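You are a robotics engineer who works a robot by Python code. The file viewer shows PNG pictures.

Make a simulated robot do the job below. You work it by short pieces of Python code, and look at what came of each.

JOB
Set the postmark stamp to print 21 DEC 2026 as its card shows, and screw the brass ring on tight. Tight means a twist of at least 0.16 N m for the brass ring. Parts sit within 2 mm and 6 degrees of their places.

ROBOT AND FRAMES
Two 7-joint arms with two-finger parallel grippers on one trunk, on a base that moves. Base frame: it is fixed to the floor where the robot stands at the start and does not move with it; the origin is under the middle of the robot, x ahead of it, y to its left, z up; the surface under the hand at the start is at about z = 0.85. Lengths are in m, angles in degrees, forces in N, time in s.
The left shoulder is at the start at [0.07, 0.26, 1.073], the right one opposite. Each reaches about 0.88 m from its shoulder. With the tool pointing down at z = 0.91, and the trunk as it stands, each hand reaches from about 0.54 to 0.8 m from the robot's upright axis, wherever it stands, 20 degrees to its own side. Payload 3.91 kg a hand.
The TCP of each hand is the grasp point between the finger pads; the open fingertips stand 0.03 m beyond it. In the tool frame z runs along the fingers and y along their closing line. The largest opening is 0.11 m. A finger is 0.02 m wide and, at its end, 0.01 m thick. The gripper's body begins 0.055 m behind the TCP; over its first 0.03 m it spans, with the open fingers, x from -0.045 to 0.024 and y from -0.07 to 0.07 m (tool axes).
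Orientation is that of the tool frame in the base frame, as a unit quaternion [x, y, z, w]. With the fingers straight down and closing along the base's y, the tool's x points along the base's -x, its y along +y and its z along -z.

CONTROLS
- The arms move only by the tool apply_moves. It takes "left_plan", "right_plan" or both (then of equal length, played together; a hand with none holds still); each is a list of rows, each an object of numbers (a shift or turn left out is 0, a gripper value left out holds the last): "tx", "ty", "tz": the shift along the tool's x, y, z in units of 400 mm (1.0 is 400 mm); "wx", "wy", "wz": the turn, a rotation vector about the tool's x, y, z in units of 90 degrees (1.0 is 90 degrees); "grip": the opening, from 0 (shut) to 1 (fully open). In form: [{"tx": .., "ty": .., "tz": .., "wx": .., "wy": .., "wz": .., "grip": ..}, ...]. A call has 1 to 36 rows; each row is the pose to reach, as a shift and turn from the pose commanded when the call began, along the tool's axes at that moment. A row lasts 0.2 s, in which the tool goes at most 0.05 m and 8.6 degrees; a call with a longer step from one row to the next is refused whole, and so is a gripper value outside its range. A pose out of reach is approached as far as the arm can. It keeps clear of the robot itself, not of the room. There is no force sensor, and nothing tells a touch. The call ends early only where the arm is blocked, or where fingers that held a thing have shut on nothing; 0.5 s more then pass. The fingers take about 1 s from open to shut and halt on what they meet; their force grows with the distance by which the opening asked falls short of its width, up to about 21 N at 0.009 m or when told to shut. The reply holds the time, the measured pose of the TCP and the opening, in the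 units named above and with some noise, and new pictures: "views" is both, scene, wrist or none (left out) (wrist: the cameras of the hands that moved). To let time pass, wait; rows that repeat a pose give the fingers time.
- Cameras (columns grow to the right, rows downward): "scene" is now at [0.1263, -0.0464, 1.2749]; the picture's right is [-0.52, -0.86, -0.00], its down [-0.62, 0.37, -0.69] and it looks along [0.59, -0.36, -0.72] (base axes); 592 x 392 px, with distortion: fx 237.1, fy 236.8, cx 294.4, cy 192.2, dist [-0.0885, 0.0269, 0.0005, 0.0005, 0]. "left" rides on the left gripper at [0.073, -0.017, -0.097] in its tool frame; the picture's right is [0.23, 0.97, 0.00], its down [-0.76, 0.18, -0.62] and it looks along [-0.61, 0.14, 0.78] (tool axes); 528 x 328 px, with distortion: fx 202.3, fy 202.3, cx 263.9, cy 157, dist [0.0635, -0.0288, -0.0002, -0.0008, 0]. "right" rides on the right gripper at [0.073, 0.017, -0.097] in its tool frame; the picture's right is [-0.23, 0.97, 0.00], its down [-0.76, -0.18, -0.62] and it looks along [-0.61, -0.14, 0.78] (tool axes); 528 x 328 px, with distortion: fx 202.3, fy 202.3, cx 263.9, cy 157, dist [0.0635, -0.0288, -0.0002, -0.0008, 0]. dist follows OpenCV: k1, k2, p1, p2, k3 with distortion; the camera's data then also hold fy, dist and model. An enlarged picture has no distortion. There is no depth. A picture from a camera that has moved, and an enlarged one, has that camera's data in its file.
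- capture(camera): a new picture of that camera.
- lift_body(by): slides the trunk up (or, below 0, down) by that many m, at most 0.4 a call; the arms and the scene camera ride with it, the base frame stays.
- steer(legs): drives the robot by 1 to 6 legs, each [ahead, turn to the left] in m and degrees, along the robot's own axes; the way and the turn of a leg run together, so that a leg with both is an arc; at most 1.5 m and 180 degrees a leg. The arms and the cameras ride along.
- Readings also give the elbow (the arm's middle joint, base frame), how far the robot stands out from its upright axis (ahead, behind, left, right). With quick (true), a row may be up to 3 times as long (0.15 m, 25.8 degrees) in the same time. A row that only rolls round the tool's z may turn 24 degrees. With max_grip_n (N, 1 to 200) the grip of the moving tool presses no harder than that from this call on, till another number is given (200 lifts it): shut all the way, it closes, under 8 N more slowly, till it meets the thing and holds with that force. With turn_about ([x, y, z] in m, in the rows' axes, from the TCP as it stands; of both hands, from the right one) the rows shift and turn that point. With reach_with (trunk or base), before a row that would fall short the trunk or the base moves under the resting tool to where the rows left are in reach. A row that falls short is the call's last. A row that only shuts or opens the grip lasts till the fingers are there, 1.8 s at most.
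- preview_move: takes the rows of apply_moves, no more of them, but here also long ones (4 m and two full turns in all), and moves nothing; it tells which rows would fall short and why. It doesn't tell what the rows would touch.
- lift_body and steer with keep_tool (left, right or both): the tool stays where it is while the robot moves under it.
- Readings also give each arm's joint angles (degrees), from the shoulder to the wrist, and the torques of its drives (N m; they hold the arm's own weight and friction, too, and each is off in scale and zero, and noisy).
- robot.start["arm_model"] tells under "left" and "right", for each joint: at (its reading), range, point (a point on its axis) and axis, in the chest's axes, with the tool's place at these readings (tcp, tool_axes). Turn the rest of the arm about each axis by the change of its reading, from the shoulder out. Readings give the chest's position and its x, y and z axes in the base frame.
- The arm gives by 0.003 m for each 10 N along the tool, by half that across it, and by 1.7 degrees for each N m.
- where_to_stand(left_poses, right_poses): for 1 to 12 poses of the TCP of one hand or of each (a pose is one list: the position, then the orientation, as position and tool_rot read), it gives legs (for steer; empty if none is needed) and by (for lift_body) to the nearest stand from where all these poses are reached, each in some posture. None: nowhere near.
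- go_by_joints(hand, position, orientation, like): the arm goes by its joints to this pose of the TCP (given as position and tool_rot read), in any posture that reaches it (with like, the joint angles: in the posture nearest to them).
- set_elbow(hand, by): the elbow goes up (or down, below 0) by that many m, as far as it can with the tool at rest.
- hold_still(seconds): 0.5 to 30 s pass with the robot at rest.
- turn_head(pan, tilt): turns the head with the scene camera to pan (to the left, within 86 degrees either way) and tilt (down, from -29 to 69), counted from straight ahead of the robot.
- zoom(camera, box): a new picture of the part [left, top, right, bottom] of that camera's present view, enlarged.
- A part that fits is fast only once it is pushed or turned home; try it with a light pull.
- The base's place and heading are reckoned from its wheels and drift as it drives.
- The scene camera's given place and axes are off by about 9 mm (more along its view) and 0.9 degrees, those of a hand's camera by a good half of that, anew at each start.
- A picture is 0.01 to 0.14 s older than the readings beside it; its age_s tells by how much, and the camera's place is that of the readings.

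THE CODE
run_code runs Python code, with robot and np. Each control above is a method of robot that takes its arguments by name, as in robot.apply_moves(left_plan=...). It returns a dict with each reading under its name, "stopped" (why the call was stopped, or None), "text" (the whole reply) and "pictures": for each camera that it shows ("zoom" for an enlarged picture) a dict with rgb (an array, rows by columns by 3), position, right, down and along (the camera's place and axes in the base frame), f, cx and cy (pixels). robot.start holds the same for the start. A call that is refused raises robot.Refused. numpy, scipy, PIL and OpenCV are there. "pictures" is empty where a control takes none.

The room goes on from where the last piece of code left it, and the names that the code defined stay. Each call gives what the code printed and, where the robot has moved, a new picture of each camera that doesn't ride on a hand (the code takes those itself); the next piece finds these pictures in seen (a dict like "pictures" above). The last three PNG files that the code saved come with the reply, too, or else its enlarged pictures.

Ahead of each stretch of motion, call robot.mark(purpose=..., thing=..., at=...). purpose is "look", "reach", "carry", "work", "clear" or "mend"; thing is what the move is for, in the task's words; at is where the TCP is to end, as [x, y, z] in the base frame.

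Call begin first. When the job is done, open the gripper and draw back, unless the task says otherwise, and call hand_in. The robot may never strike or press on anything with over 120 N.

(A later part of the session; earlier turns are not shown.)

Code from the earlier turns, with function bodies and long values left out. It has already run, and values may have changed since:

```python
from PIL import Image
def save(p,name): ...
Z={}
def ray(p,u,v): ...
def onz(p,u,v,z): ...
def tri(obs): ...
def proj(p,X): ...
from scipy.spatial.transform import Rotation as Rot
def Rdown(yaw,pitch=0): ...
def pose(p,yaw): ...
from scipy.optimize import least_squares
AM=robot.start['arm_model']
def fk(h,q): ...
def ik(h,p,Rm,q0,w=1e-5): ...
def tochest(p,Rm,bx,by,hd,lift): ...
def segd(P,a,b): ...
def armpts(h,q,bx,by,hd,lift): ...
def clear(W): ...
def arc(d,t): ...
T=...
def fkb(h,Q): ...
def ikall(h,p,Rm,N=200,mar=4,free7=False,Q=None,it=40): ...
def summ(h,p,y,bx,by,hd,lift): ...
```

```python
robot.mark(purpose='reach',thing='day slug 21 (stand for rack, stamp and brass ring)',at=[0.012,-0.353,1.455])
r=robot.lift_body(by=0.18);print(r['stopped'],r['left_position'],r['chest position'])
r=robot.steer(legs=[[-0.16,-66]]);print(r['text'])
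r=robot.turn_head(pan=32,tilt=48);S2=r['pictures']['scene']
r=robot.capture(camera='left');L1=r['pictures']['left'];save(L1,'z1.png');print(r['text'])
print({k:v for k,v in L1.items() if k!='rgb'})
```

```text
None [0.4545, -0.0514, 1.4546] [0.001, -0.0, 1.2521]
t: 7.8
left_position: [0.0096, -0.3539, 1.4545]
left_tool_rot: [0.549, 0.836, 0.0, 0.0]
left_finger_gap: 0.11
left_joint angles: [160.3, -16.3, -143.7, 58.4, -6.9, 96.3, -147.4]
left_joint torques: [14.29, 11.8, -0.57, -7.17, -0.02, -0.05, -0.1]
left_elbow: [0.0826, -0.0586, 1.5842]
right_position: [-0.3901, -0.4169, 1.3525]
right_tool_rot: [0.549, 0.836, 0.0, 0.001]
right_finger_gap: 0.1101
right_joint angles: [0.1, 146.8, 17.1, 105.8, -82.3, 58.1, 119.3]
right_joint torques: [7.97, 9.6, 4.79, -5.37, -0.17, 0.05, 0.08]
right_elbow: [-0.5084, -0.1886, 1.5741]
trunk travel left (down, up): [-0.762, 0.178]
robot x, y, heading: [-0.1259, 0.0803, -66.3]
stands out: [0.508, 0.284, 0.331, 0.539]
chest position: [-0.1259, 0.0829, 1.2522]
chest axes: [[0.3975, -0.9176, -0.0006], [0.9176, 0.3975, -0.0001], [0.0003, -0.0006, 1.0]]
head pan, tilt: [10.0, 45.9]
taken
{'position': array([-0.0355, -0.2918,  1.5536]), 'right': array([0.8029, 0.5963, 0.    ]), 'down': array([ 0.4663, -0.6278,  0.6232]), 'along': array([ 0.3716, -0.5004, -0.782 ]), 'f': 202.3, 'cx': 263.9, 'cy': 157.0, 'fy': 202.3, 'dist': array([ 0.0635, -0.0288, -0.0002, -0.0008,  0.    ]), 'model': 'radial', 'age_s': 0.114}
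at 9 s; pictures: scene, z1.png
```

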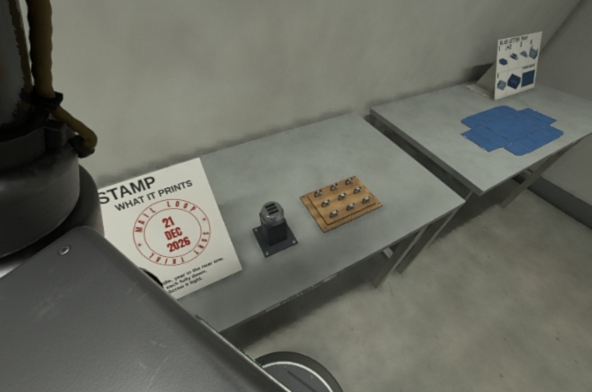

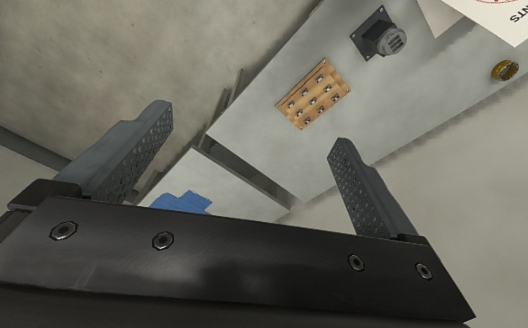

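```python
def zoomat(cam,X,w,base=None):
    p=base or robot.capture(camera=cam)['pictures'][cam]
    u,v=proj(p,X)[0] if len(X)==3 else X
    H,W=p['rgb'].shape[:2];h=w*H/W
    b=[max(0,u-w/2),max(0,v-h/2),min(W,u+w/2),min(H,v+h/2)]
    return robot.zoom(camera=cam,box=[int(round(x)) for x in b])['pictures']['zoom']
def mont(ps,name,cols=2):
    ims=[p['rgb'] if isinstance(p,dict) else p for p in ps]
    H=max(i.shape[0] for i in ims);W=max(i.shape[1] for i in ims);rows=-(-len(ims)//cols)
    M=np.zeros((rows*H,cols*W,3),np.uint8)
    for k,i in enumerate(ims): M[k//cols*H:k//cols*H+i.shape[0],k%cols*W:k%cols*W+i.shape[1]]=i
    Image.fromarray(M).save(name)
Z['L1st']=zoomat('left',(380,38),88);Z['L1rack']=zoomat('left',(313,95),110);Z['L1ring']=zoomat('left',(500,70),56)
Z['fA110']=zoomat('left',(155,120),88);Z['fB110']=zoomat('left',(345,158),88)
Z['S2st']=zoomat('scene',(274,228),90);Z['S2rack']=zoomat('scene',(341,204),90)
mont([Z['L1st'],Z['L1rack'],Z['fA110'],Z['fB110']],'z1.png');mont([Z['S2st'],Z['S2rack']],'z2.png')
for n in ['L1st','L1rack','fA110','fB110']: print({k:v for k,v in Z[n].items() if k!='rgb'})
print(robot.capture(camera='left').keys())
```

```text
{'position': array([-0.0355, -0.2918,  1.5536]), 'right': array([0.8029, 0.5963, 0.    ]), 'down': array([ 0.4663, -0.6278,  0.6232]), 'along': array([ 0.3716, -0.5004, -0.782 ]), 'f': 1253.8, 'cx': -435.6, 'cy': 880.6, 'age_s': 0.114}
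{'position': array([-0.0355, -0.2918,  1.5536]), 'right': array([0.8029, 0.5963, 0.    ]), 'down': array([ 0.4663, -0.6278,  0.6232]), 'along': array([ 0.3716, -0.5004, -0.782 ]), 'f': 984.5, 'cx': 28.4, 'cy': 461.9, 'age_s': 0.114}
{'position': array([-0.0355, -0.2918,  1.5536]), 'right': array([0.8029, 0.5963, 0.    ]), 'down': array([ 0.4663, -0.6278,  0.6232]), 'along': array([ 0.3716, -0.5004, -0.782 ]), 'f': 1241.6, 'cx': 917.2, 'cy': 387.8, 'age_s': 0.114}
{'position': array([-0.0355, -0.2918,  1.5536]), 'right': array([0.8029, 0.5963, 0.    ]), 'down': array([ 0.4663, -0.6278,  0.6232]), 'along': array([ 0.3716, -0.5004, -0.782 ]), 'f': 1233.6, 'cx': -223.6, 'cy': 158.0, 'age_s': 0.114}
dict_keys(['stopped', 'text', 'taken', 'pictures'])
at 9 s; pictures: z1.png, z2.png
```

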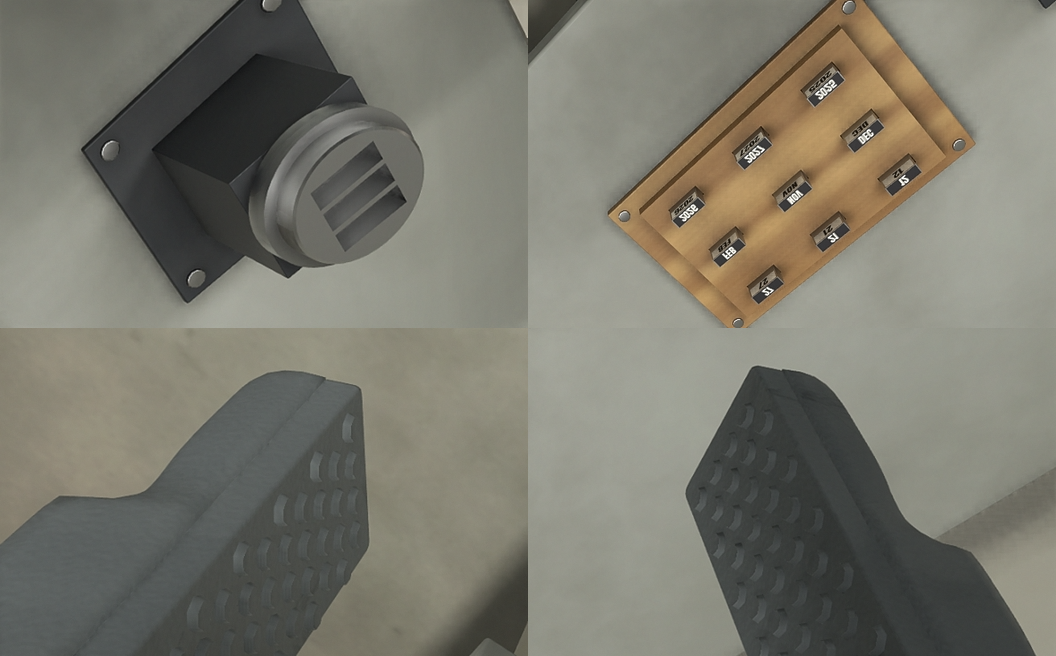

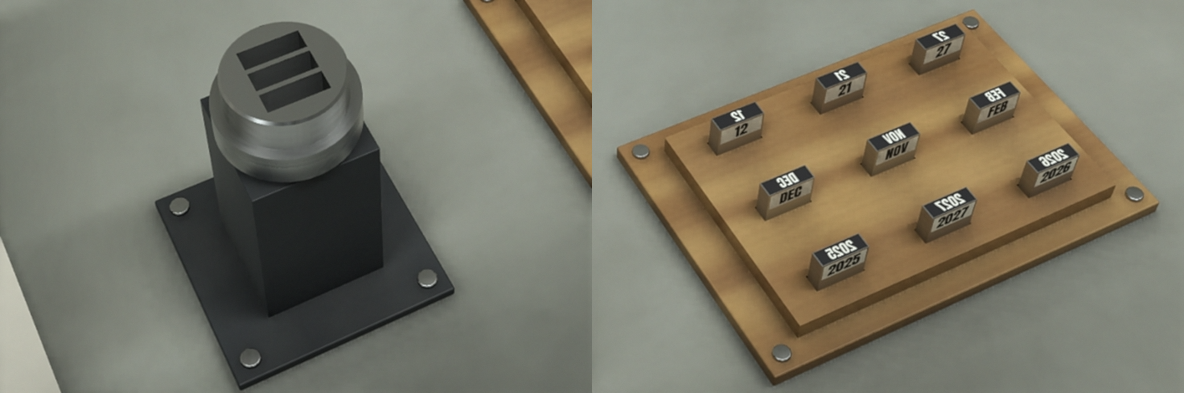

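```python
from scipy.spatial.transform import Slerp
for n,a,b in [('21',(835-528,238),(842-592,74)),('DEC',(867-528,137),(789-592,179)),('2026',(688-528,214),(1055-592,156)),('12',(904-528,181),(738-592,115)),('27',(767-528,291),(941-592,35))]:
    print(n,tri([(Z['L1rack'],*a),(Z['S2rack'],*b)]),onz(Z['L1rack'],*a,.885))
print(tri([(Z['L1st'],359,197),(Z['S2st'],283,72)]))
CP=np.array([0.0096,-0.3539,1.4545]);CR=Rdown(-66.54);CG=0.11
LOG=[]
def rows_for(ps,Rs,gs):
    out=[]
    for p,R,g in zip(ps,Rs,gs):
        t=CR.inv().apply(p-CP)/.4;w=np.degrees((CR.inv()*R).as_rotvec())/90
        d=dict(tx=t[0],ty=t[1],tz=t[2],wx=w[0],wy=w[1],wz=w[2])
        if g is not None: d['grip']=min(1,max(0,g/.11))
        out.append({k:float(v) for k,v in d.items()})
    return out
def yawof(R):
    y=R.apply([0,1,0]);return np.degrees(np.arctan2(-y[0],y[1]))
def path(wps,R=None,g=None,v=.04,w=7.5,rad=.03,nmin=2):
    P=[CP]+[np.array(x,float) for x in wps];D=[P[0]]
    for i in range(1,len(P)-1):
        a,b=P[i-1]-P[i],P[i+1]-P[i];ra=min(rad,.5*np.linalg.norm(a),.5*np.linalg.norm(b))
        A,B=P[i]+a/np.linalg.norm(a)*ra,P[i]+b/np.linalg.norm(b)*ra
        D+=[(1-t)**2*A+2*t*(1-t)*P[i]+t*t*B for t in np.linspace(0,1,9)]
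    D=np.array(D+[P[-1]]);s=np.r_[0,np.cumsum(np.linalg.norm(np.diff(D,axis=0),axis=1)+1e-12)]
    R=CR if R is None else R;ang=np.degrees((CR.inv()*R).magnitude())
    n=nmin
    while True:
        k=np.arange(n);vel=np.minimum(1,np.minimum(k+1,n-k)/3);vel=vel/vel.sum()
        if vel.max()*s[-1]<=v and vel.max()*ang<=w: break
        n+=1
    u=np.clip(np.cumsum(vel),0,1)
    ps=np.c_[[np.interp(u*s[-1],s,D[:,j]) for j in range(3)]].T
    sl=Slerp([0,1],Rot.concatenate([CR,R]))
    return ps,[sl(x) for x in u],[g]*n
def run(ps,Rs,gs,**kw):
    global CP,CR,CG,LAST
    r=robot.apply_moves(left_plan=rows_for(ps,Rs,gs),**kw);LAST=r
    CP=np.array(ps[-1]);CR=Rs[-1]
    if gs[-1] is not None: CG=gs[-1]
    LOG.append((CP.copy(),CR,r))
    print('t',r['t'],'stop',r['stopped'],'cmd',CP,round(yawof(CR),2),'d(mm)',((np.array(r['left_position'])-CP)*1e3).round(1),'dR',np.degrees((Rot.from_quat(r['left_tool_rot'])*CR.inv()).as_rotvec()).round(2),'gap',r['left_finger_gap'])
    print('   q',r['left_joint angles'],'tau',r['left_joint torques'],'el',r['left_elbow'],'chest',r['chest position'])
    if r['stopped']: print(r['text']); raise RuntimeError('stopped')
    return r
def go(wps,R=None,g=None,v=.04,w=7.5,rad=.03,nmin=2,**kw): return run(*path(wps,R,g,v,w,rad,nmin),**kw)
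def prev(ps,Rs): print(robot.preview_move(left_plan=rows_for([np.array(p) for p in ps],Rs,[None]*len(ps)))['text'])
prev([[.32,-.43,1.02],[.32,-.43,.905],[.32,-.43,1.0],[.293,-.176,1.06],[.293,-.176,1.0],[.293,-.176,1.06],[.222,-.48,1.0],[.222,-.48,.905],[.293,-.176,1.06],[.55,-.2,1.06],[.696,-.004,1.0],[.696,-.004,.885]],[Rdown(-7)]*9+[Rdown(20),Rdown(60),Rdown(60)])
```

```text
21 (array([ 0.3275, -0.4277,  0.8857]), [0.006, 0.006]) [ 0.3212 -0.4285  0.885 ]
DEC (array([ 0.2905, -0.3622,  0.8836]), [0.006, 0.006]) [ 0.2834 -0.3629  0.885 ]
2026 (array([ 0.2287, -0.479 ,  0.8829]), [0.0056, 0.0056]) [ 0.2219 -0.4788  0.885 ]
12 (array([ 0.3365, -0.3681,  0.8831]), [0.0066, 0.0066]) [ 0.3281 -0.3689  0.885 ]
27 (array([ 0.3193, -0.4896,  0.8847]), [0.0067, 0.0067]) [ 0.3118 -0.49    0.885 ]
(array([ 0.2951, -0.1762,  0.9752]), [0.0069, 0.0069])
every row is in reach
at 9 s; pictures: scene
```

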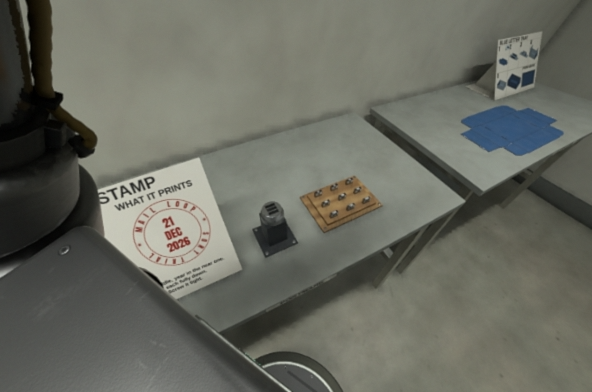

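```python
robot.mark(purpose='reach',thing='day slug 21',at=[0.321,-0.429,0.907])
r=go([[.27,-.42,1.01]],Rdown(-7),g=.044,v=.048)
def snap():
    p=robot.capture(camera='left')['pictures']['left'];p['CP']=CP.copy();p['CR']=CR;p['r']=LAST;return p
def zm(X,w,base):
    p=zoomat('left',X,w,base);p['CP']=CP.copy();p['CR']=CR;p['r']=LAST;return p
L2=snap();save(L2,'z1.png')
print(CR.inv().apply(L2['position']-CP),CR.inv().apply(L2['position']-r['left_position']),CR.inv().apply([L2['right'],L2['down'],L2['along']]))
print(Rdown(-66.54).inv().apply(L1['position']-[0.0096,-0.3539,1.4545]),Rdown(-66.54).inv().apply([L1['right'],L1['down'],L1['along']]))
SL={'21':[.3212,-.4285,.885],'DEC':[.2834,-.3629,.885],'2026':[.2219,-.4788,.885],'12':[.3281,-.3689,.885],'27':[.3118,-.49,.885],'2025':[.238,-.358,.885]}
V2={n:zm(np.array(X),70,L2) for n,X in SL.items()}
mont(list(V2.values()),'z2.png')
```

```text
t 12.1 stop None cmd [ 0.27 -0.42  1.01] -7.0 d(mm) [-0.8 -1.5  0. ] dR [-0.1   0.24 -0.11] gap 0.044
   q [110.4, 9.3, -131.1, 76.1, -57.2, 28.2, -142.7] tau [25.23, 1.3, 4.66, -3.63, 0.04, -0.13, -0.19] el [0.3198, -0.1941, 1.3623] chest [-0.126, 0.0834, 1.2519]
[ 0.0736 -0.0156 -0.0979] [ 0.073  -0.014  -0.0979] [[ 0.2264  0.9741  0.0022]
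 [-0.7638  0.1789 -0.6202]
 [-0.6044  0.1387  0.7844]]
[ 0.0749 -0.0166 -0.0991] [[ 0.2274  0.9739  0.    ]
 [-0.7615  0.1778 -0.6232]
 [-0.607   0.1417  0.782 ]]
at 12 s; pictures: scene, z1.png, z2.png
```

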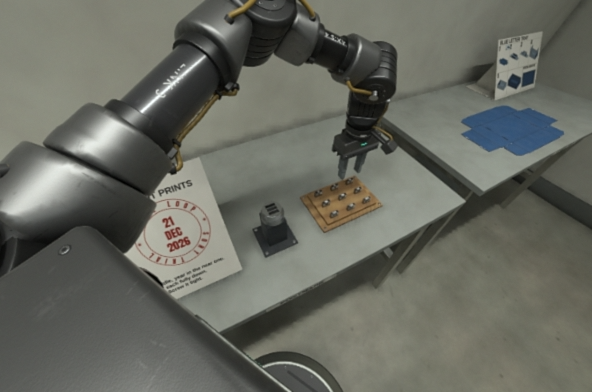

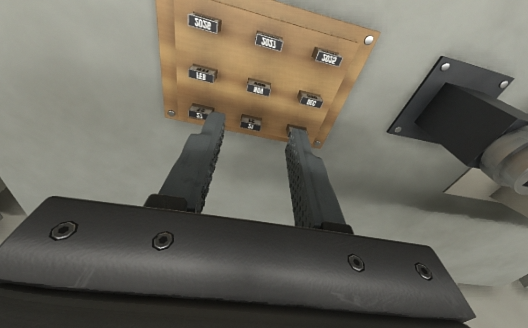

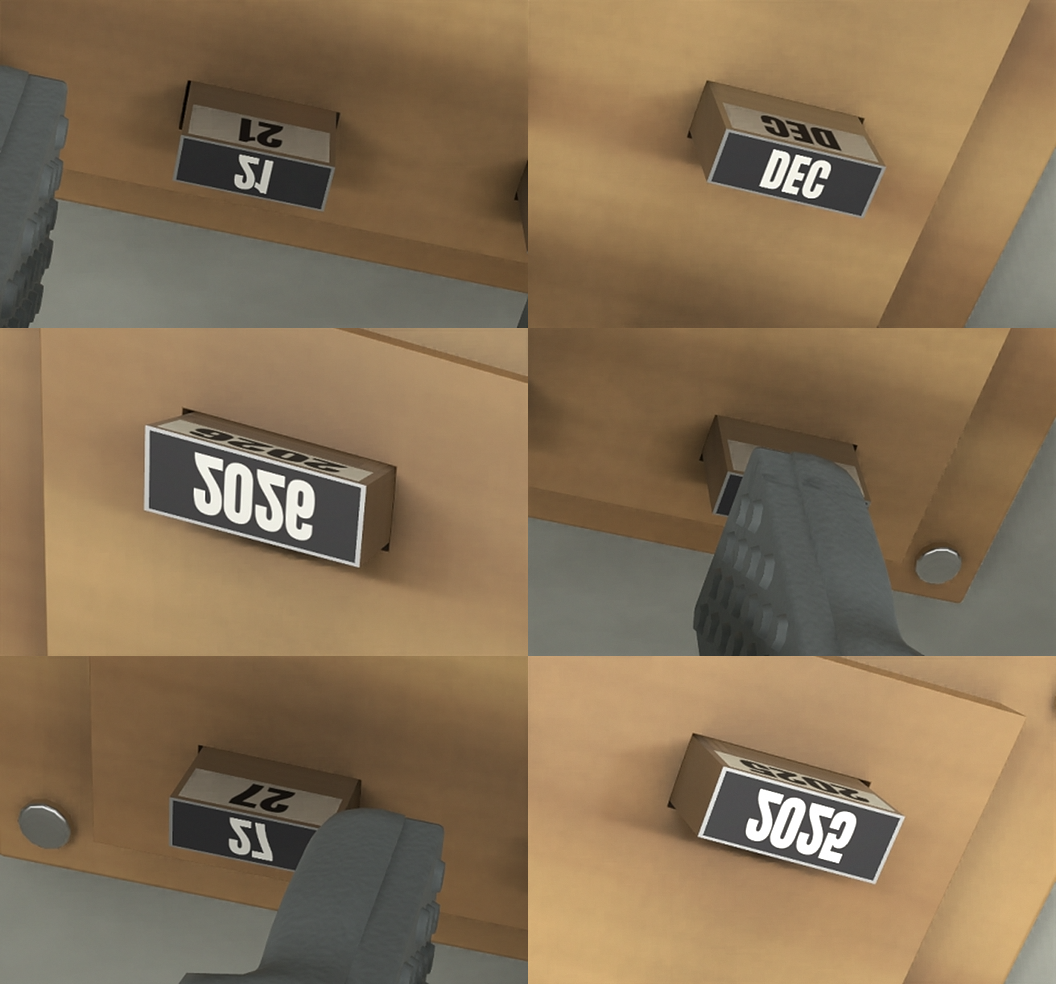

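```python
Z['fA44']=zm((210,135),88,L2);Z['fB44']=zm((298,148),88,L2)
Z['f44w']=zm((252,170),210,L2)
V2['NOV']=zm((259,88),70,L2);V2['FEB']=zm((203,74),70,L2);V2['2027']=zm((268,42),70,L2)
V2['rack']=zm((270,76),240,L2);V2['st']=zm((455,130),146,L2)
mont([Z['fA110'],Z['fB110'],Z['fA44'],Z['fB44']],'z1.png')
def up(p,name,k=2): Image.fromarray(p['rgb'] if isinstance(p,dict) else p).resize((int(528*k),int(328*k)),Image.BICUBIC).save(name)
up(Z['f44w'],'z2.png')
print([v['rgb'].shape for v in V2.values()])
```

```text
[(328, 528, 3), (328, 528, 3), (328, 528, 3), (328, 528, 3), (328, 528, 3), (328, 528, 3), (328, 528, 3), (328, 528, 3), (328, 528, 3), (328, 528, 3), (328, 528, 3)]
at 12 s; pictures: z1.png, z2.png
```

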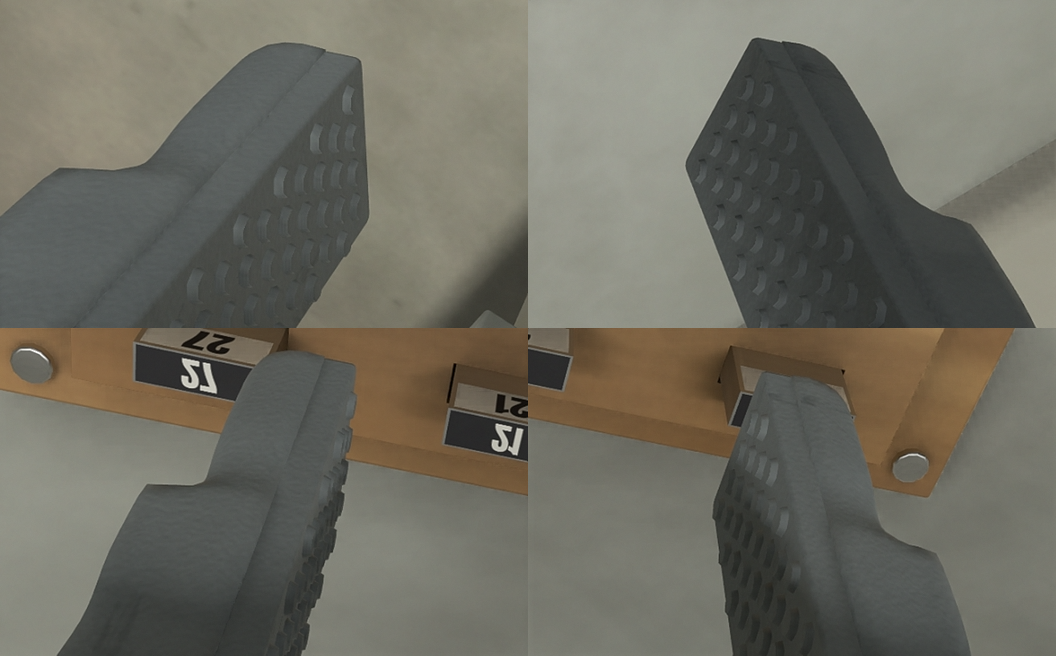

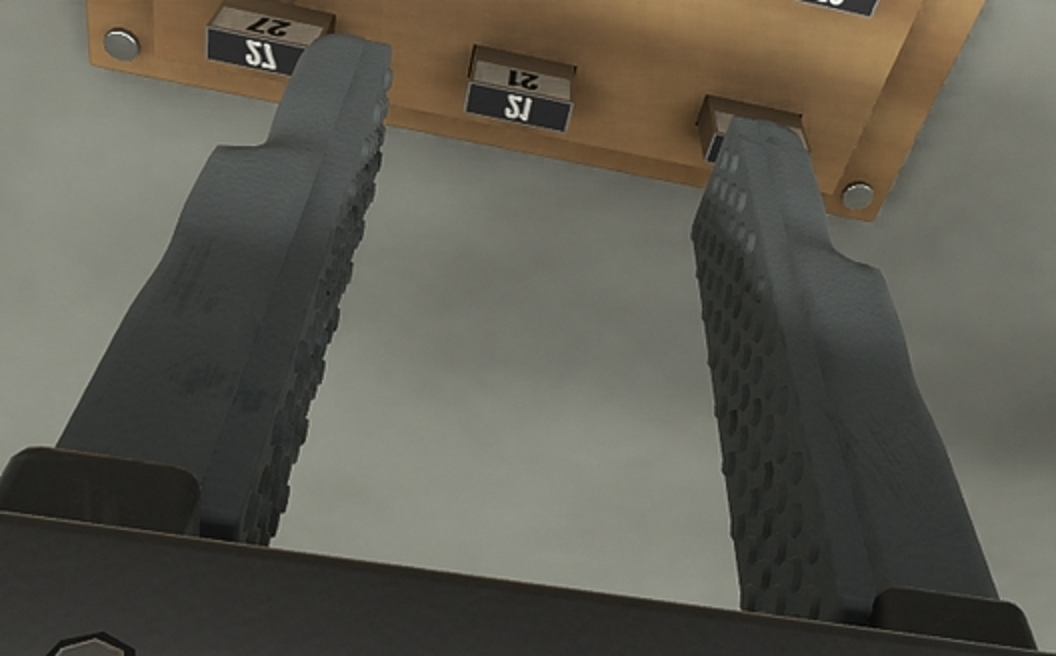

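```python
from scipy.ndimage import map_coordinates,gaussian_filter
def fitline(img,a,b,half=4,sign=0,feat=None,t0=.15,t1=.85):
    a=np.array(a,float);b=np.array(b,float);d=(b-a)/np.linalg.norm(b-a);n=np.array([-d[1],d[0]])
    ts=np.linspace(t0,t1,25);os_=np.arange(-half,half+.01,.125)
    P=a+ts[:,None,None]*(b-a)+os_[None,:,None]*n
    V=map_coordinates(img,[P[...,1],P[...,0]],order=3,mode='nearest');G=np.gradient(V,axis=1)
    G=np.abs(G) if sign==0 else G*sign
    o=os_[G.argmax(1)]
    c=least_squares(lambda c:c[0]+c[1]*ts-o,[np.median(o),0],loss='cauchy',f_scale=.3).x
    return a+c[0]*n,b+(c[0]+c[1])*n
def isect(l,m):
    x=np.cross(np.cross([*l[0],1],[*l[1],1]),np.cross([*m[0],1],[*m[1],1]));return x[:2]/x[2]
def quad(p,c,half=4,sign=-1):
    img=gaussian_filter(p['rgb'].astype(float).mean(2),.7);c=np.array(c,float)
    for h in (half,2):
        L=[]
        for i in range(4):
            a,b=c[i],c[(i+1)%4];d=b-a;inw=np.sign(np.dot([-d[1],d[0]],c.mean(0)-a))
            L.append(fitline(img,a,b,h,sign*inw))
        c=np.array([isect(L[i-1],L[i]) for i in range(4)])
    return c
def slugquad(p,c,half=4):
    rgb=p['rgb'].astype(float);q=dict(rgb=np.repeat((rgb[...,2]-.55*rgb[...,0])[...,None],3,2));return quad(q,c,half,1)
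# corner order: near-right(-y), near-left(+y), far-left, far-right
init={'21':[(181,134),(335,165),(323,210),(174,178)],'DEC':[(199,129),(357,166),(336,216),(178,180)],'2026':[(145,97),(366,156),(360,238),(144,183)],'2025':[(194,111),(376,159),(348,226),(170,180)]}
Q2={n:slugquad(V2[n],c) for n,c in init.items()}
for n in Q2:
    P=np.array([onz(V2[n],*uv,.885) for uv in Q2[n]]);print(n,Q2[n].round(1).tolist(),P.mean(0),np.linalg.norm(P-np.roll(P,-1,0),axis=1)*1e3,np.degrees(np.arctan2(-(P[1]-P[0]+P[2]-P[3])[0],(P[1]-P[0]+P[2]-P[3])[1])))
Rc0=Rot.from_matrix(np.array([[0.2274,0.9738,0],[-0.7616,0.1778,-0.6232],[-0.6069,0.1417,0.782]]).T);tc0=np.array([.0735,-.017,-.0975])
def pj(p,Xc): return np.c_[p['cx']+p['f']*Xc[:,0]/Xc[:,2],p['cy']+p['f']*Xc[:,1]/Xc[:,2]]
FO=[('fA110',1,-1,.11,(360.5,58)),('fA110',-1,-1,.11,(369.5,217)),('fB110',1,1,.11,(226,37)),('fB110',-1,1,.11,(156,165)),('fA44',1,-1,.044,(356,36)),('fB44',1,1,.044,(232,44)),('fB44',-1,1,.044,(184,183))]
def fres(tc,Rc,a,dl):
    return np.concatenate([pj(Z[n],Rc.inv().apply(np.array([[sx*a,sy*(g/2+dl),.03]])-tc))[0]-uv for n,sx,sy,g,uv in FO])
def f(x): return np.r_[fres(tc0+x[:3]*1e-3,Rot.from_rotvec(np.radians(x[3:6]))*Rc0,.01+x[6]*1e-3,x[7]*1e-3),x[:3]/4,x[3:6]/.5,x[6]/.3,x[7]/1]
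s=least_squares(f,np.zeros(8));print(s.x,s.fun,np.sqrt(np.diag(np.linalg.inv(s.jac.T@s.jac))))
```

```text
21 [[180.6, 134.3], [334.9, 166.8], [322.9, 211.4], [171.9, 180.3]] [ 0.3234 -0.4301  0.885 ] [26.0357  8.875  26.0076  8.8924] -7.29535597346321
DEC [[197.8, 128.3], [357.9, 166.5], [334.8, 218.2], [178.2, 181.9]] [ 0.2849 -0.3625  0.885 ] [26.0113  8.7809 25.9679  8.7942] -7.312758808348684
2026 [[144.6, 96.5], [365.8, 157.4], [358.8, 239.2], [143.7, 181.6]] [ 0.2229 -0.4799  0.885 ] [26.0065  8.775  25.9952  8.7728] -7.373785755607988
2025 [[194.8, 110.0], [376.7, 160.2], [346.8, 227.7], [169.1, 180.2]] [ 0.2387 -0.3566  0.885 ] [25.966   8.7669 25.9532  8.7855] -7.3529903136896015
[ 0.1234  5.7139  7.2036  0.3806  0.1439  0.1874 -0.2403  0.7408] [ 0.3524 -0.523  -0.4338  1.8671 -0.5268  1.1889 -0.1006  1.9066 -0.1696  0.1967  1.1922 -0.7723 -0.3464 -3.9599  0.0309  1.4285  1.8009  0.7612
  0.2878  0.3747 -0.8009  0.7408] [0.843  0.5421 0.6013 0.1777 0.3903 0.1089 0.064  0.1183]
at 12 s; pictures: none, as the robot has not moved
```

```python
from PIL import ImageDraw
def crop(p,uv,r=16,k=8,marks=None):
    u,v=int(round(uv[0])),int(round(uv[1]));im=np.pad(p['rgb'],((r,r),(r,r),(0,0)),mode='edge')[v:v+2*r,u:u+2*r].astype(float)
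    im=(im-im.min())/(im.max()-im.min())*255
    I=Image.fromarray(im.astype(np.uint8)).resize((2*r*k,2*r*k),Image.BICUBIC);d=ImageDraw.Draw(I)
    for m in ([uv] if marks is None else marks):
        x,y=(m[0]-u+r+.5)*k,(m[1]-v+r+.5)*k;d.ellipse([x-2,y-2,x+2,y+2],fill='red')
    return np.array(I)
FF={'near':[(360.5,58),(226,37),(356,36),(232,44)],'far':[(369.5,217),(156,165),(343,185),(184,183)],'notch':[(325,49),(254,41),(324,29),(262,47)],'sh':[(59,168),(444,224),(148,157),(408,225)]}
FN=['fA110','fB110','fA44','fB44']
mont([crop(Z[n],uv) for k in FF for n,uv in zip(FN,FF[k])],'z1.png',4)
```

```text
at 12 s; pictures: z1.png
```

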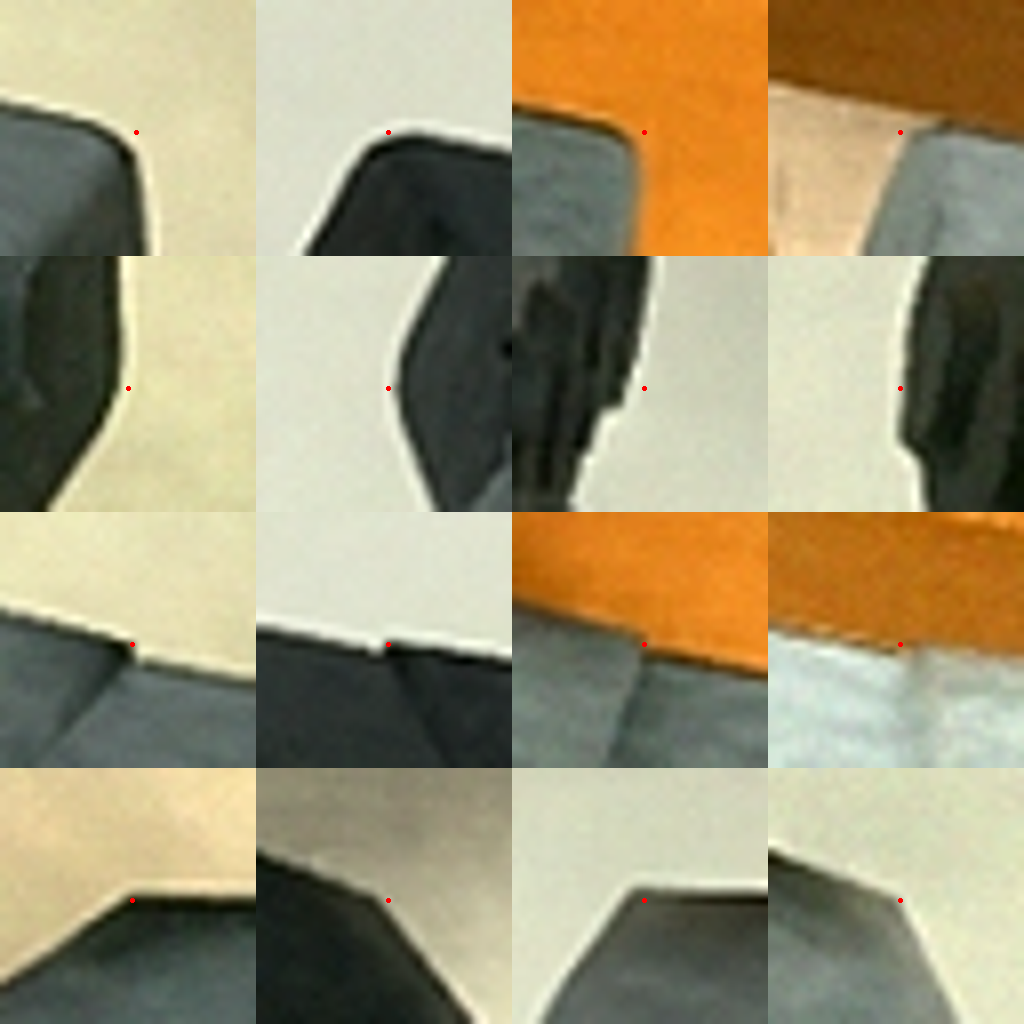

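```python
FF={'near':[(359.6,57.6),(225.4,36.6),(355.4,35.6),(233.6,42.4)],'far':[(369.3,217.5),(156,163.5)],'notch':[(325.1,48.9),(253.7,40.6),(324,28.9),(263,46.5)],'sh':[(59,167.5),(442.6,223.4),(146.8,155.4),(408,225)]}
FS=[(-1,.11),(1,.11),(-1,.044),(1,.044)]
VIEWS={'2':L2};OBS=[('2',V2[n],n,[0,1,2,3],Q2[n]) for n in Q2]
def rect(x,y,z,yaw,L,W):
    return Rot.from_euler('z',yaw,degrees=True).apply(np.array([[-W,-L,0],[-W,L,0],[W,L,0],[W,-L,0]])/2)+[x,y,z]
PAR={'tc':([0,0,0],[5,5,8]),'rc':([0,0,0],[.5]*3),'a':([9.8,.7],[.3,1]),'notch':([10,4.5,30],[.3,2,1]),'sh':([10,14,10],[.3,5,20]),'g44':([0],[.08]),
     'slug':([26,8.8,878],[.15,.3,20])}
for n in SL: PAR[n]=([SL[n][0]*1e3,SL[n][1]*1e3,-7],[30,30,5])
def unpack(x):
    d={};i=0
    for k,(m,s) in PAR.items(): d[k]=x[i:i+len(m)];i+=len(m)
    return d
def handeye(d): return tc0+d['tc']*1e-3,Rot.from_rotvec(np.radians(d['rc']))*Rc0
def toolpose(d,v):
    e=d['v'+v];return VIEWS[v]['CP']+e[:3]*1e-3,Rot.from_rotvec(np.radians(e[3:]))*VIEWS[v]['CR']
def model(d,n):
    if n in SL: return rect(d[n][0],d[n][1],d['slug'][2],d[n][2],*d['slug'][:2])*1e-3
    if n.startswith('slot'):
        x,y,z,yaw,L,W,pt=d['stamp'];k=int(n[4:]);return rect(x+k*pt*np.cos(np.radians(yaw)),y+k*pt*np.sin(np.radians(yaw)),z,yaw,L,W)*1e-3
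    return d[n][None]*1e-3
def resid(x,verbose=False):
    d=unpack(x);tc,Rc=handeye(d);out=[]
    for k in FF:
        a,dl,z={'near':(d['a'][0],d['a'][1],30),'far':(-d['a'][0],d['a'][1],30)}.get(k) or d[k]
        e=np.concatenate([pj(Z[n],Rc.inv().apply(np.array([[a*1e-3,sy*((g+(g<.1)*d['g44'][0]*1e-3)/2+dl*1e-3),z*1e-3]])-tc))[0]-uv for n,(sy,g),uv in zip(FN,FS,FF[k])]);out.append(e/.5)
        if verbose: print(k,e.round(1))
    for v,p,n,idx,uv in OBS:
        P,R=toolpose(d,v);e=(pj(p,Rc.inv().apply(R.inv().apply(model(d,n)[idx]-P)-tc))-uv).ravel();out.append(e/.5)
        if verbose: print(v,n,e.round(1))
    for k,(m,s) in PAR.items(): out.append((d[k]-m)/s)
    return np.concatenate(out)
def solve(verbose=True):
    global D,SD
    for v in VIEWS:
        if 'v'+v not in PAR: PAR['v'+v]=([0]*6,[.5]*3+[.2]*3)
    x0=np.concatenate([np.array(m,float) for m,s in PAR.values()])
    s=least_squares(resid,x0,loss='soft_l1',f_scale=2.);D=unpack(s.x);SD=unpack(np.sqrt(np.diag(np.linalg.inv(s.jac.T@s.jac))))
    if verbose: resid(s.x,True)
    for k in D: print(k,D[k].round(2),'+-',SD[k].round(2))
solve()
Z['S3f']=zoomat('scene',(345,185),110);up(Z['S3f']['rgb'][:368],'z1.png')
save(Z['S3f'],'z1.png')
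```

```text
near [ 0.5  0.3 -0.2 -0.4  0.3  0.3  0.5 -0.3]
far [-0.9  0.3  0.3 -0.2]
notch [ 0.   0.3 -0.1  0.1  0.3 -0.8  0.3  0.3]
sh [-0.2 -0.3 -0.1  0.2 -0.2  0.1 -0.4 -0.1]
2 21 [ 0.   0.3 -0.3  0.2  0.1 -0.2  0.2 -0.3]
2 DEC [ 0.1  0.  -0.2 -0.   0.1  0.   0.1 -0. ]
2 2026 [-0.1 -0.1  0.1 -0.1  0.1  0.1 -0.1  0.1]
2 2025 [-0.  -0.   0.1 -0.1  0.   0.1 -0.1 -0. ]
tc [0.34 4.87 7.2 ] +- [0.51 0.15 0.39]
rc [0.03 0.01 0.16] +- [0.05 0.24 0.03]
a [9.67 0.84] +- [0.04 0.09]
notch [ 9.98  4.15 29.72] +- [0.12 0.1  0.21]
sh [10.22 14.48  0.27] +- [0.16 0.11 0.19]
g44 [-0.] +- [0.08]
slug [ 26.     8.79 877.6 ] +- [0.15 0.06 1.41]
21 [ 324.19 -426.42   -7.47] +- [1.14 0.62 0.29]
DEC [ 285.8  -358.72   -7.45] +- [0.95 0.7  0.26]
2026 [ 223.5  -476.05   -7.48] +- [0.77 0.7  0.23]
12 [ 328.1 -368.9   -7. ] +- [30. 30.  5.]
27 [ 311.8 -490.    -7. ] +- [30. 30.  5.]
2025 [ 239.58 -352.8    -7.47] +- [0.8  0.74 0.24]
v2 [-0.   -0.    0.   -0.04  0.12  0.  ] +- [0.5  0.5  0.5  0.13 0.19 0.2 ]
at 12 s; pictures: z1.png
```

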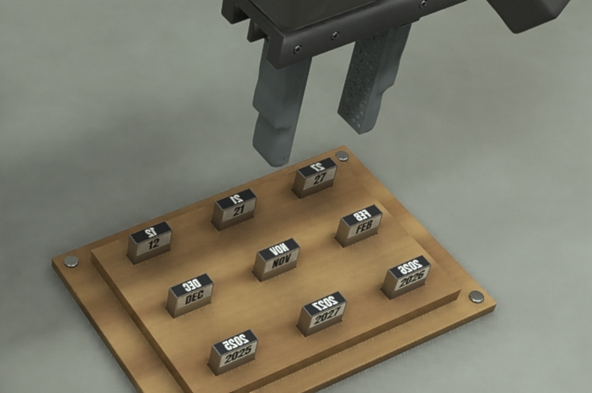

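```python
r=go([[.3242,-.4264,.922]],Rdown(-7.45),v=.035)
L3=snap();VIEWS['3']=L3
def campose(P,R):
    tc,Rc=handeye(D);return P+R.apply(tc),R*Rc
def fix(p,v=None):
    P,R=toolpose(D,v) if v else (p['CP'],p['CR']);o,Rm=campose(P,R);M=Rm.as_matrix()
    q=dict(p);q.update(position=o,right=M[:,0],down=M[:,1],along=M[:,2]);return q
def over(p,pts,col='red',closed=True):
    I=Image.fromarray(p['rgb'] if isinstance(p,dict) else p);d=ImageDraw.Draw(I)
    for x,y in pts: d.ellipse([x-1.5,y-1.5,x+1.5,y+1.5],fill=col)
    return np.array(I)
PAR['12']=([331.6,-366.5,-7.5],[30,30,5]);PAR['27']=([316,-488,-7.5],[30,30,5]);D['12']=np.array(PAR['12'][0]);D['27']=np.array(PAR['27'][0])
V3={n:zm(model(D,n).mean(0),88,fix(L3)) for n in ['21','12','27','DEC']}
mont([over(V3[n],proj(fix(V3[n]),model(D,n))) for n in V3],'z2.png');save(L3,'z1.png')
```

```text
t 13.5 stop None cmd [ 0.3242 -0.4264  0.922 ] -7.45 d(mm) [-2.1 -0.1  1.2] dR [-0.12 -0.11 -0.23] gap 0.044
   q [100.4, 9.7, -137.0, 65.2, -51.0, 26.9, -150.2] tau [27.82, 0.35, 4.36, -3.1, -0.08, -0.11, -0.09] el [0.3267, -0.2057, 1.2972] chest [-0.1262, 0.0834, 1.2519]
at 13 s; pictures: scene, z2.png, z1.png
```

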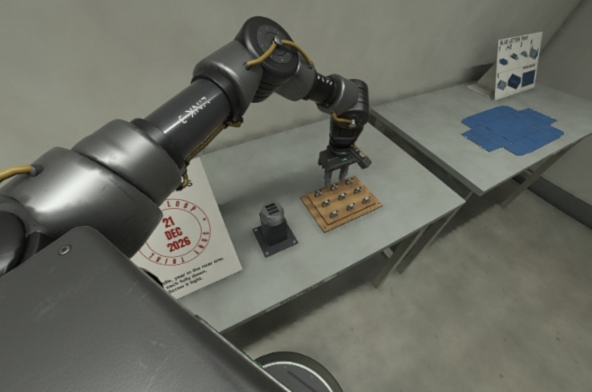

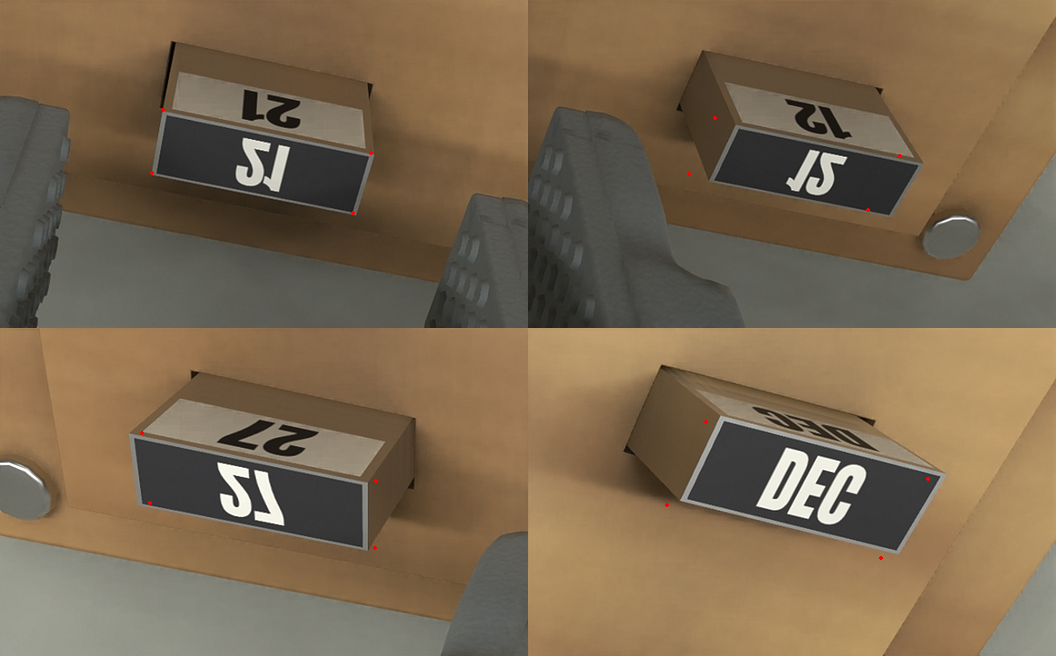

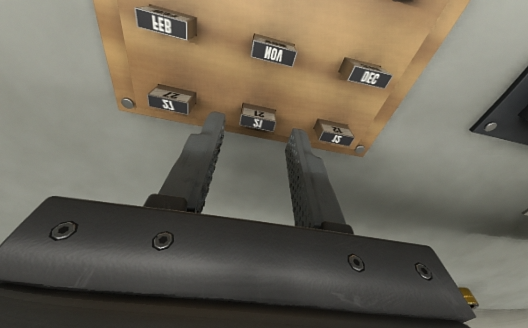

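```python
init={'21':[(163,111),(374,154),(355,214),(152,174)],'DEC':[(193,86),(416,145),(370,226),(153,171)],'12':[(208,124),(394,161),(363,216),(179,180)],'27':[(131,105),(368,153),(367,221),(141,176)]}
Q3={n:slugquad(V3[n],c) for n,c in init.items()}
OBS+=[('3',V3[n],n,[0,1,2,3],Q3[n]) for n in Q3]
SL['NOV']=[.278,-.42,.88];SL['FEB']=[.27,-.482,.88];SL['2027']=[.2315,-.4144,.88]
for n in ['NOV','FEB','2027']: PAR[n]=([SL[n][0]*1e3,SL[n][1]*1e3,-7.5],[30,30,5])
PAR['slug']=([26,8.8,878],[2,1,20]);solve(False)
V3['NOV']=zm((273,52),88,L3);V3['FEB']=zm((166,28),88,L3)
mont([V2['NOV'],V2['FEB'],V3['NOV'],V3['FEB'],V2['2027']],'z1.png')
```

```text
tc [0.31 4.88 7.18] +- [0.39 0.15 0.32]
rc [0.03 0.02 0.16] +- [0.05 0.18 0.03]
a [9.67 0.84] +- [0.04 0.09]
notch [ 9.98  4.15 29.72] +- [0.12 0.1  0.21]
sh [10.21 14.48  0.26] +- [0.14 0.11 0.19]
g44 [0.] +- [0.08]
slug [ 25.31   8.56 883.74] +- [0.18 0.07 1.31]
21 [ 320.76 -426.36   -7.43] +- [0.81 0.38 0.19]
DEC [ 283.4  -360.51   -7.38] +- [0.61 0.61 0.17]
2026 [ 222.83 -474.69   -7.45] +- [0.43 0.56 0.18]
12 [ 328.47 -366.32   -7.39] +- [0.88 0.59 0.21]
27 [ 313.03 -486.41   -7.43] +- [0.78 0.59 0.2 ]
2025 [ 238.43 -354.77   -7.45] +- [0.46 0.66 0.19]
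v2 [ 0.12 -0.07  0.1  -0.04  0.13  0.03] +- [0.43 0.39 0.48 0.12 0.17 0.14]
NOV [ 278.  -420.    -7.5] +- [30. 30.  5.]
FEB [ 270.  -482.    -7.5] +- [30. 30.  5.]
2027 [ 231.5 -414.4   -7.5] +- [30. 30.  5.]
v3 [-0.12  0.06 -0.1  -0.03 -0.   -0.03] +- [0.43 0.39 0.48 0.09 0.17 0.15]
at 13 s; pictures: z1.png
```

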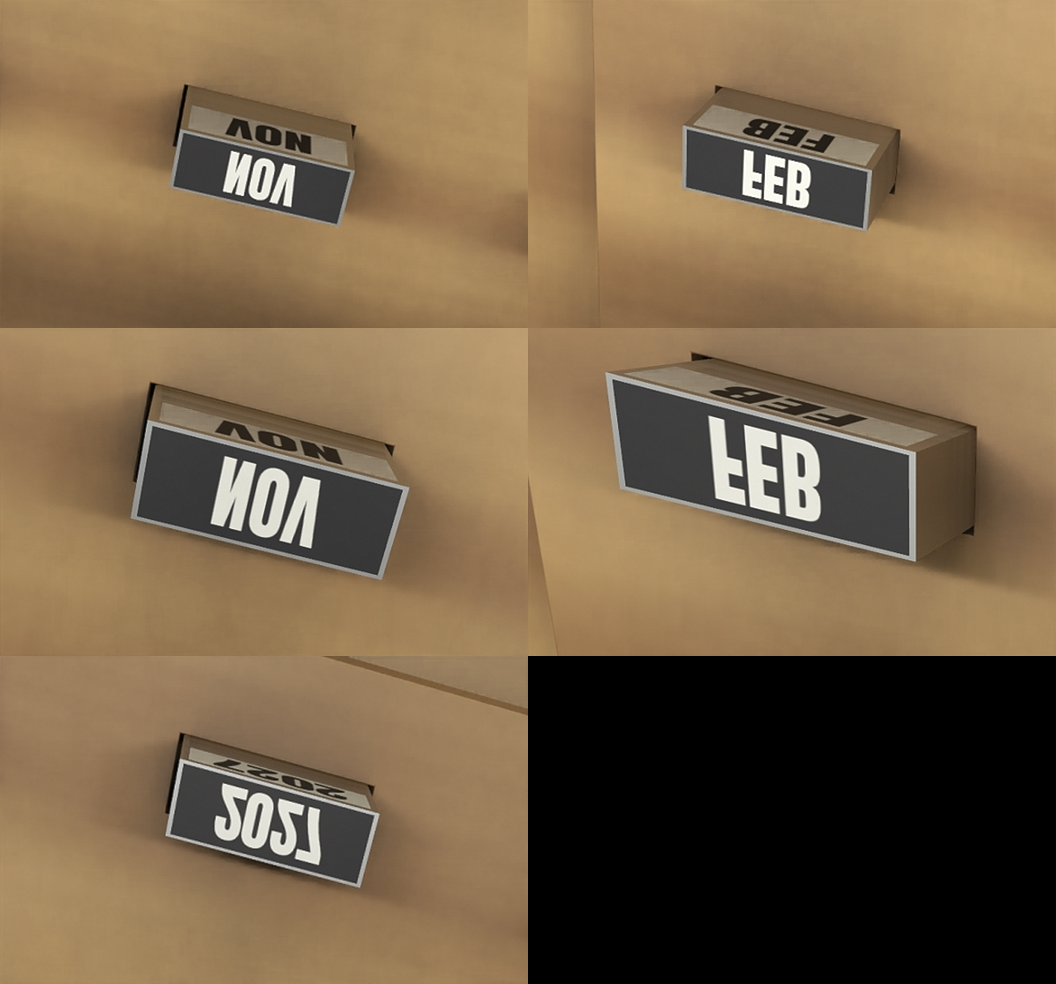

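```python
for v,VV,n,c in [('2',V2,'NOV',[(182,128),(355,170),(339,226),(172,186)]),('2',V2,'FEB',[(154,124),(341,169),(339,231),(156,188)]),('2',V2,'2027',[(181,102),(379,157),(360,232),(166,179)]),('3',V3,'NOV',[(147,92),(408,159),(382,252),(131,189)]),('3',V3,'FEB',[(78,44),(388,123),(388,233),(92,161)])]:
    OBS.append((v,VV[n],n,[0,1,2,3],slugquad(VV[n],c)))
solve(True)
print('pitch',np.linalg.norm(D['2025'][:2]-D['2026'][:2])/2,np.linalg.norm(D['21'][:2]-D['2027'][:2])/2)
print('hole',tri([(fix(V2['NOV'],'2'),184,84.5),(fix(V3['NOV'],'3'),149,54)]),tri([(fix(V2['NOV'],'2'),356,125),(fix(V3['NOV'],'3'),395,117)]))
Z['S4']=zoomat('scene',(336,182),60);save(Z['S4'],'z1.png')
Image.fromarray(Z['S4']['rgb']).resize((1184,786),Image.BICUBIC).save('z1.png')
```

```text
near [ 0.5  0.3 -0.2 -0.4  0.3  0.3  0.5 -0.3]
far [-0.9  0.3  0.3 -0.2]
notch [ 0.   0.3 -0.1  0.1  0.3 -0.8  0.3  0.3]
sh [-0.2 -0.3 -0.1  0.2 -0.2  0.1 -0.4 -0.1]
2 21 [ 0.   0.1 -0.1  0.1  0.2 -0.2  0.2 -0.4]
2 DEC [ 0.  -0.  -0.1 -0.1  0.1  0.1  0.1 -0. ]
2 2026 [-0.1 -0.1  0.1 -0.1  0.1  0.1 -0.1  0.1]
2 2025 [-0.  -0.   0.1 -0.1  0.1  0.1 -0.1 -0. ]
3 21 [-0.   0.2 -0.2  0.  -0.1  0.1  0.1 -0.1]
3 DEC [-0.1  0.  -0.  -0.1 -0.   0.2  0.1 -0. ]
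3 12 [-0.1  0.   0.  -0.  -0.   0.   0.1 -0. ]
3 27 [-0.2 -0.  -0.   0.  -0.   0.1  0.2 -0.1]
2 NOV [ 0.2  0.2 -0.2  0.   0.   0.2 -0.   0.1]
2 FEB [ 0.   0.1 -0.3 -0.  -0.1 -0.   0.1 -0.1]
2 2027 [ 0.  -0.  -0.1 -0.   0.1  0.  -0.1  0. ]
3 NOV [ 0.1 -0.1 -0.1 -0.2  0.  -0.   0.  -0.1]
3 FEB [-0.3  0.   0.1  0.   0.3  0.1  0.  -0. ]
tc [0.31 4.88 7.19] +- [0.37 0.15 0.32]
rc [0.03 0.02 0.16] +- [0.05 0.17 0.03]
a [9.67 0.84] +- [0.04 0.09]
notch [ 9.98  4.15 29.72] +- [0.12 0.1  0.21]
sh [10.22 14.48  0.26] +- [0.14 0.11 0.19]
g44 [0.] +- [0.08]
slug [ 25.34   8.57 883.5 ] +- [0.18 0.06 1.29]
21 [ 320.8  -426.33   -7.45] +- [0.82 0.38 0.19]
DEC [ 283.41 -360.41   -7.4 ] +- [0.62 0.6  0.17]
2026 [ 222.83 -474.79   -7.42] +- [0.44 0.55 0.18]
12 [ 328.54 -366.22   -7.42] +- [0.88 0.58 0.21]
27 [ 313.02 -486.46   -7.46] +- [0.79 0.58 0.2 ]
2025 [ 238.4  -354.66   -7.42] +- [0.46 0.66 0.19]
v2 [ 0.22 -0.11  0.16 -0.02  0.21  0.06] +- [0.43 0.38 0.48 0.1  0.16 0.14]
NOV [ 275.66 -420.51   -7.39] +- [0.56 0.38 0.17]
FEB [ 267.92 -480.61   -7.43] +- [0.54 0.55 0.16]
2027 [ 230.61 -414.74   -7.44] +- [0.42 0.42 0.19]
v3 [-0.22  0.1  -0.17 -0.05 -0.07 -0.07] +- [0.43 0.38 0.48 0.07 0.15 0.14]
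pitch 60.56772119006164 45.46755635039397
hole (array([ 0.2693, -0.4331,  0.8656]), [0.0, 0.0]) (array([ 0.2726, -0.4067,  0.8654]), [0.0, 0.0])
at 13 s; pictures: z1.png
```

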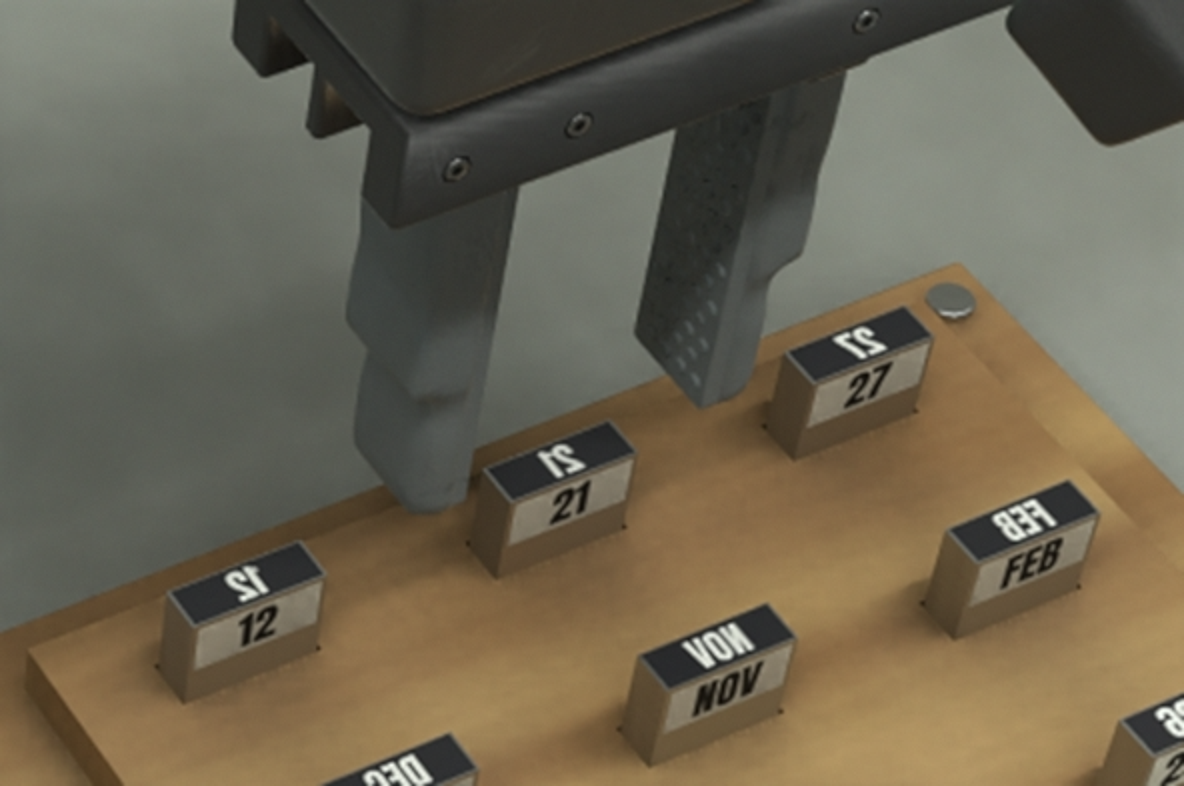

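```python
PAR['slug']=([25.1,8.5,884],[.05,.3,20]);solve(False)
def slugtop(n): return np.array([D[n][0],D[n][1],D['slug'][2]])*1e-3
tgt=slugtop('21')+[0,0,.03-.0075]-D['v3'][:3]*1e-3
a=path([tgt],Rdown(-7.4),v=.008)
r=run(list(a[0])+[tgt],a[1]+[a[1][-1]],a[2]+[.018])
L4=snap();H4=zm((255,140),110,L4);up(H4,'z1.png')
save(zoomat('scene',(336,182),60),'z2.png')
```

```text
tc [0.31 4.88 7.18] +- [0.37 0.15 0.32]
rc [0.03 0.03 0.16] +- [0.05 0.17 0.03]
a [9.67 0.84] +- [0.04 0.09]
notch [ 9.98  4.15 29.72] +- [0.12 0.1  0.21]
sh [10.21 14.48  0.26] +- [0.14 0.11 0.19]
g44 [-0.] +- [0.08]
slug [ 25.12   8.49 885.04] +- [0.05 0.02 0.55]
21 [ 319.94 -426.33   -7.45] +- [0.51 0.38 0.19]
DEC [ 282.88 -360.99   -7.4 ] +- [0.5  0.41 0.17]
2026 [ 222.83 -474.36   -7.42] +- [0.47 0.44 0.18]
12 [ 327.61 -366.75   -7.42] +- [0.54 0.41 0.21]
27 [ 312.23 -485.92   -7.46] +- [0.53 0.4  0.2 ]
2025 [ 238.26 -355.3    -7.42] +- [0.48 0.44 0.19]
v2 [ 0.45 -0.13 -0.22 -0.02  0.2   0.06] +- [0.43 0.38 0.38 0.1  0.16 0.14]
NOV [ 275.2  -420.56   -7.39] +- [0.47 0.38 0.17]
FEB [ 267.53 -480.12   -7.43] +- [0.49 0.41 0.16]
2027 [ 230.54 -414.84   -7.44] +- [0.45 0.41 0.19]
v3 [-0.44  0.12  0.22 -0.05 -0.05 -0.07] +- [0.43 0.38 0.38 0.07 0.15 0.14]
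t 14.9 stop None cmd [ 0.3204 -0.4265  0.9073] -7.4 d(mm) [ 0.3 -0.5  2.2] dR [-0.12 -0.11 -0.28] gap 0.0242
   q [98.9, 9.4, -137.1, 64.6, -50.3, 26.1, -150.1] tau [26.86, 0.88, 3.42, -2.85, -0.19, -0.08, -0.13] el [0.3315, -0.205, 1.2874] chest [-0.1263, 0.0831, 1.2519]
at 15 s; pictures: scene, z1.png, z2.png
```

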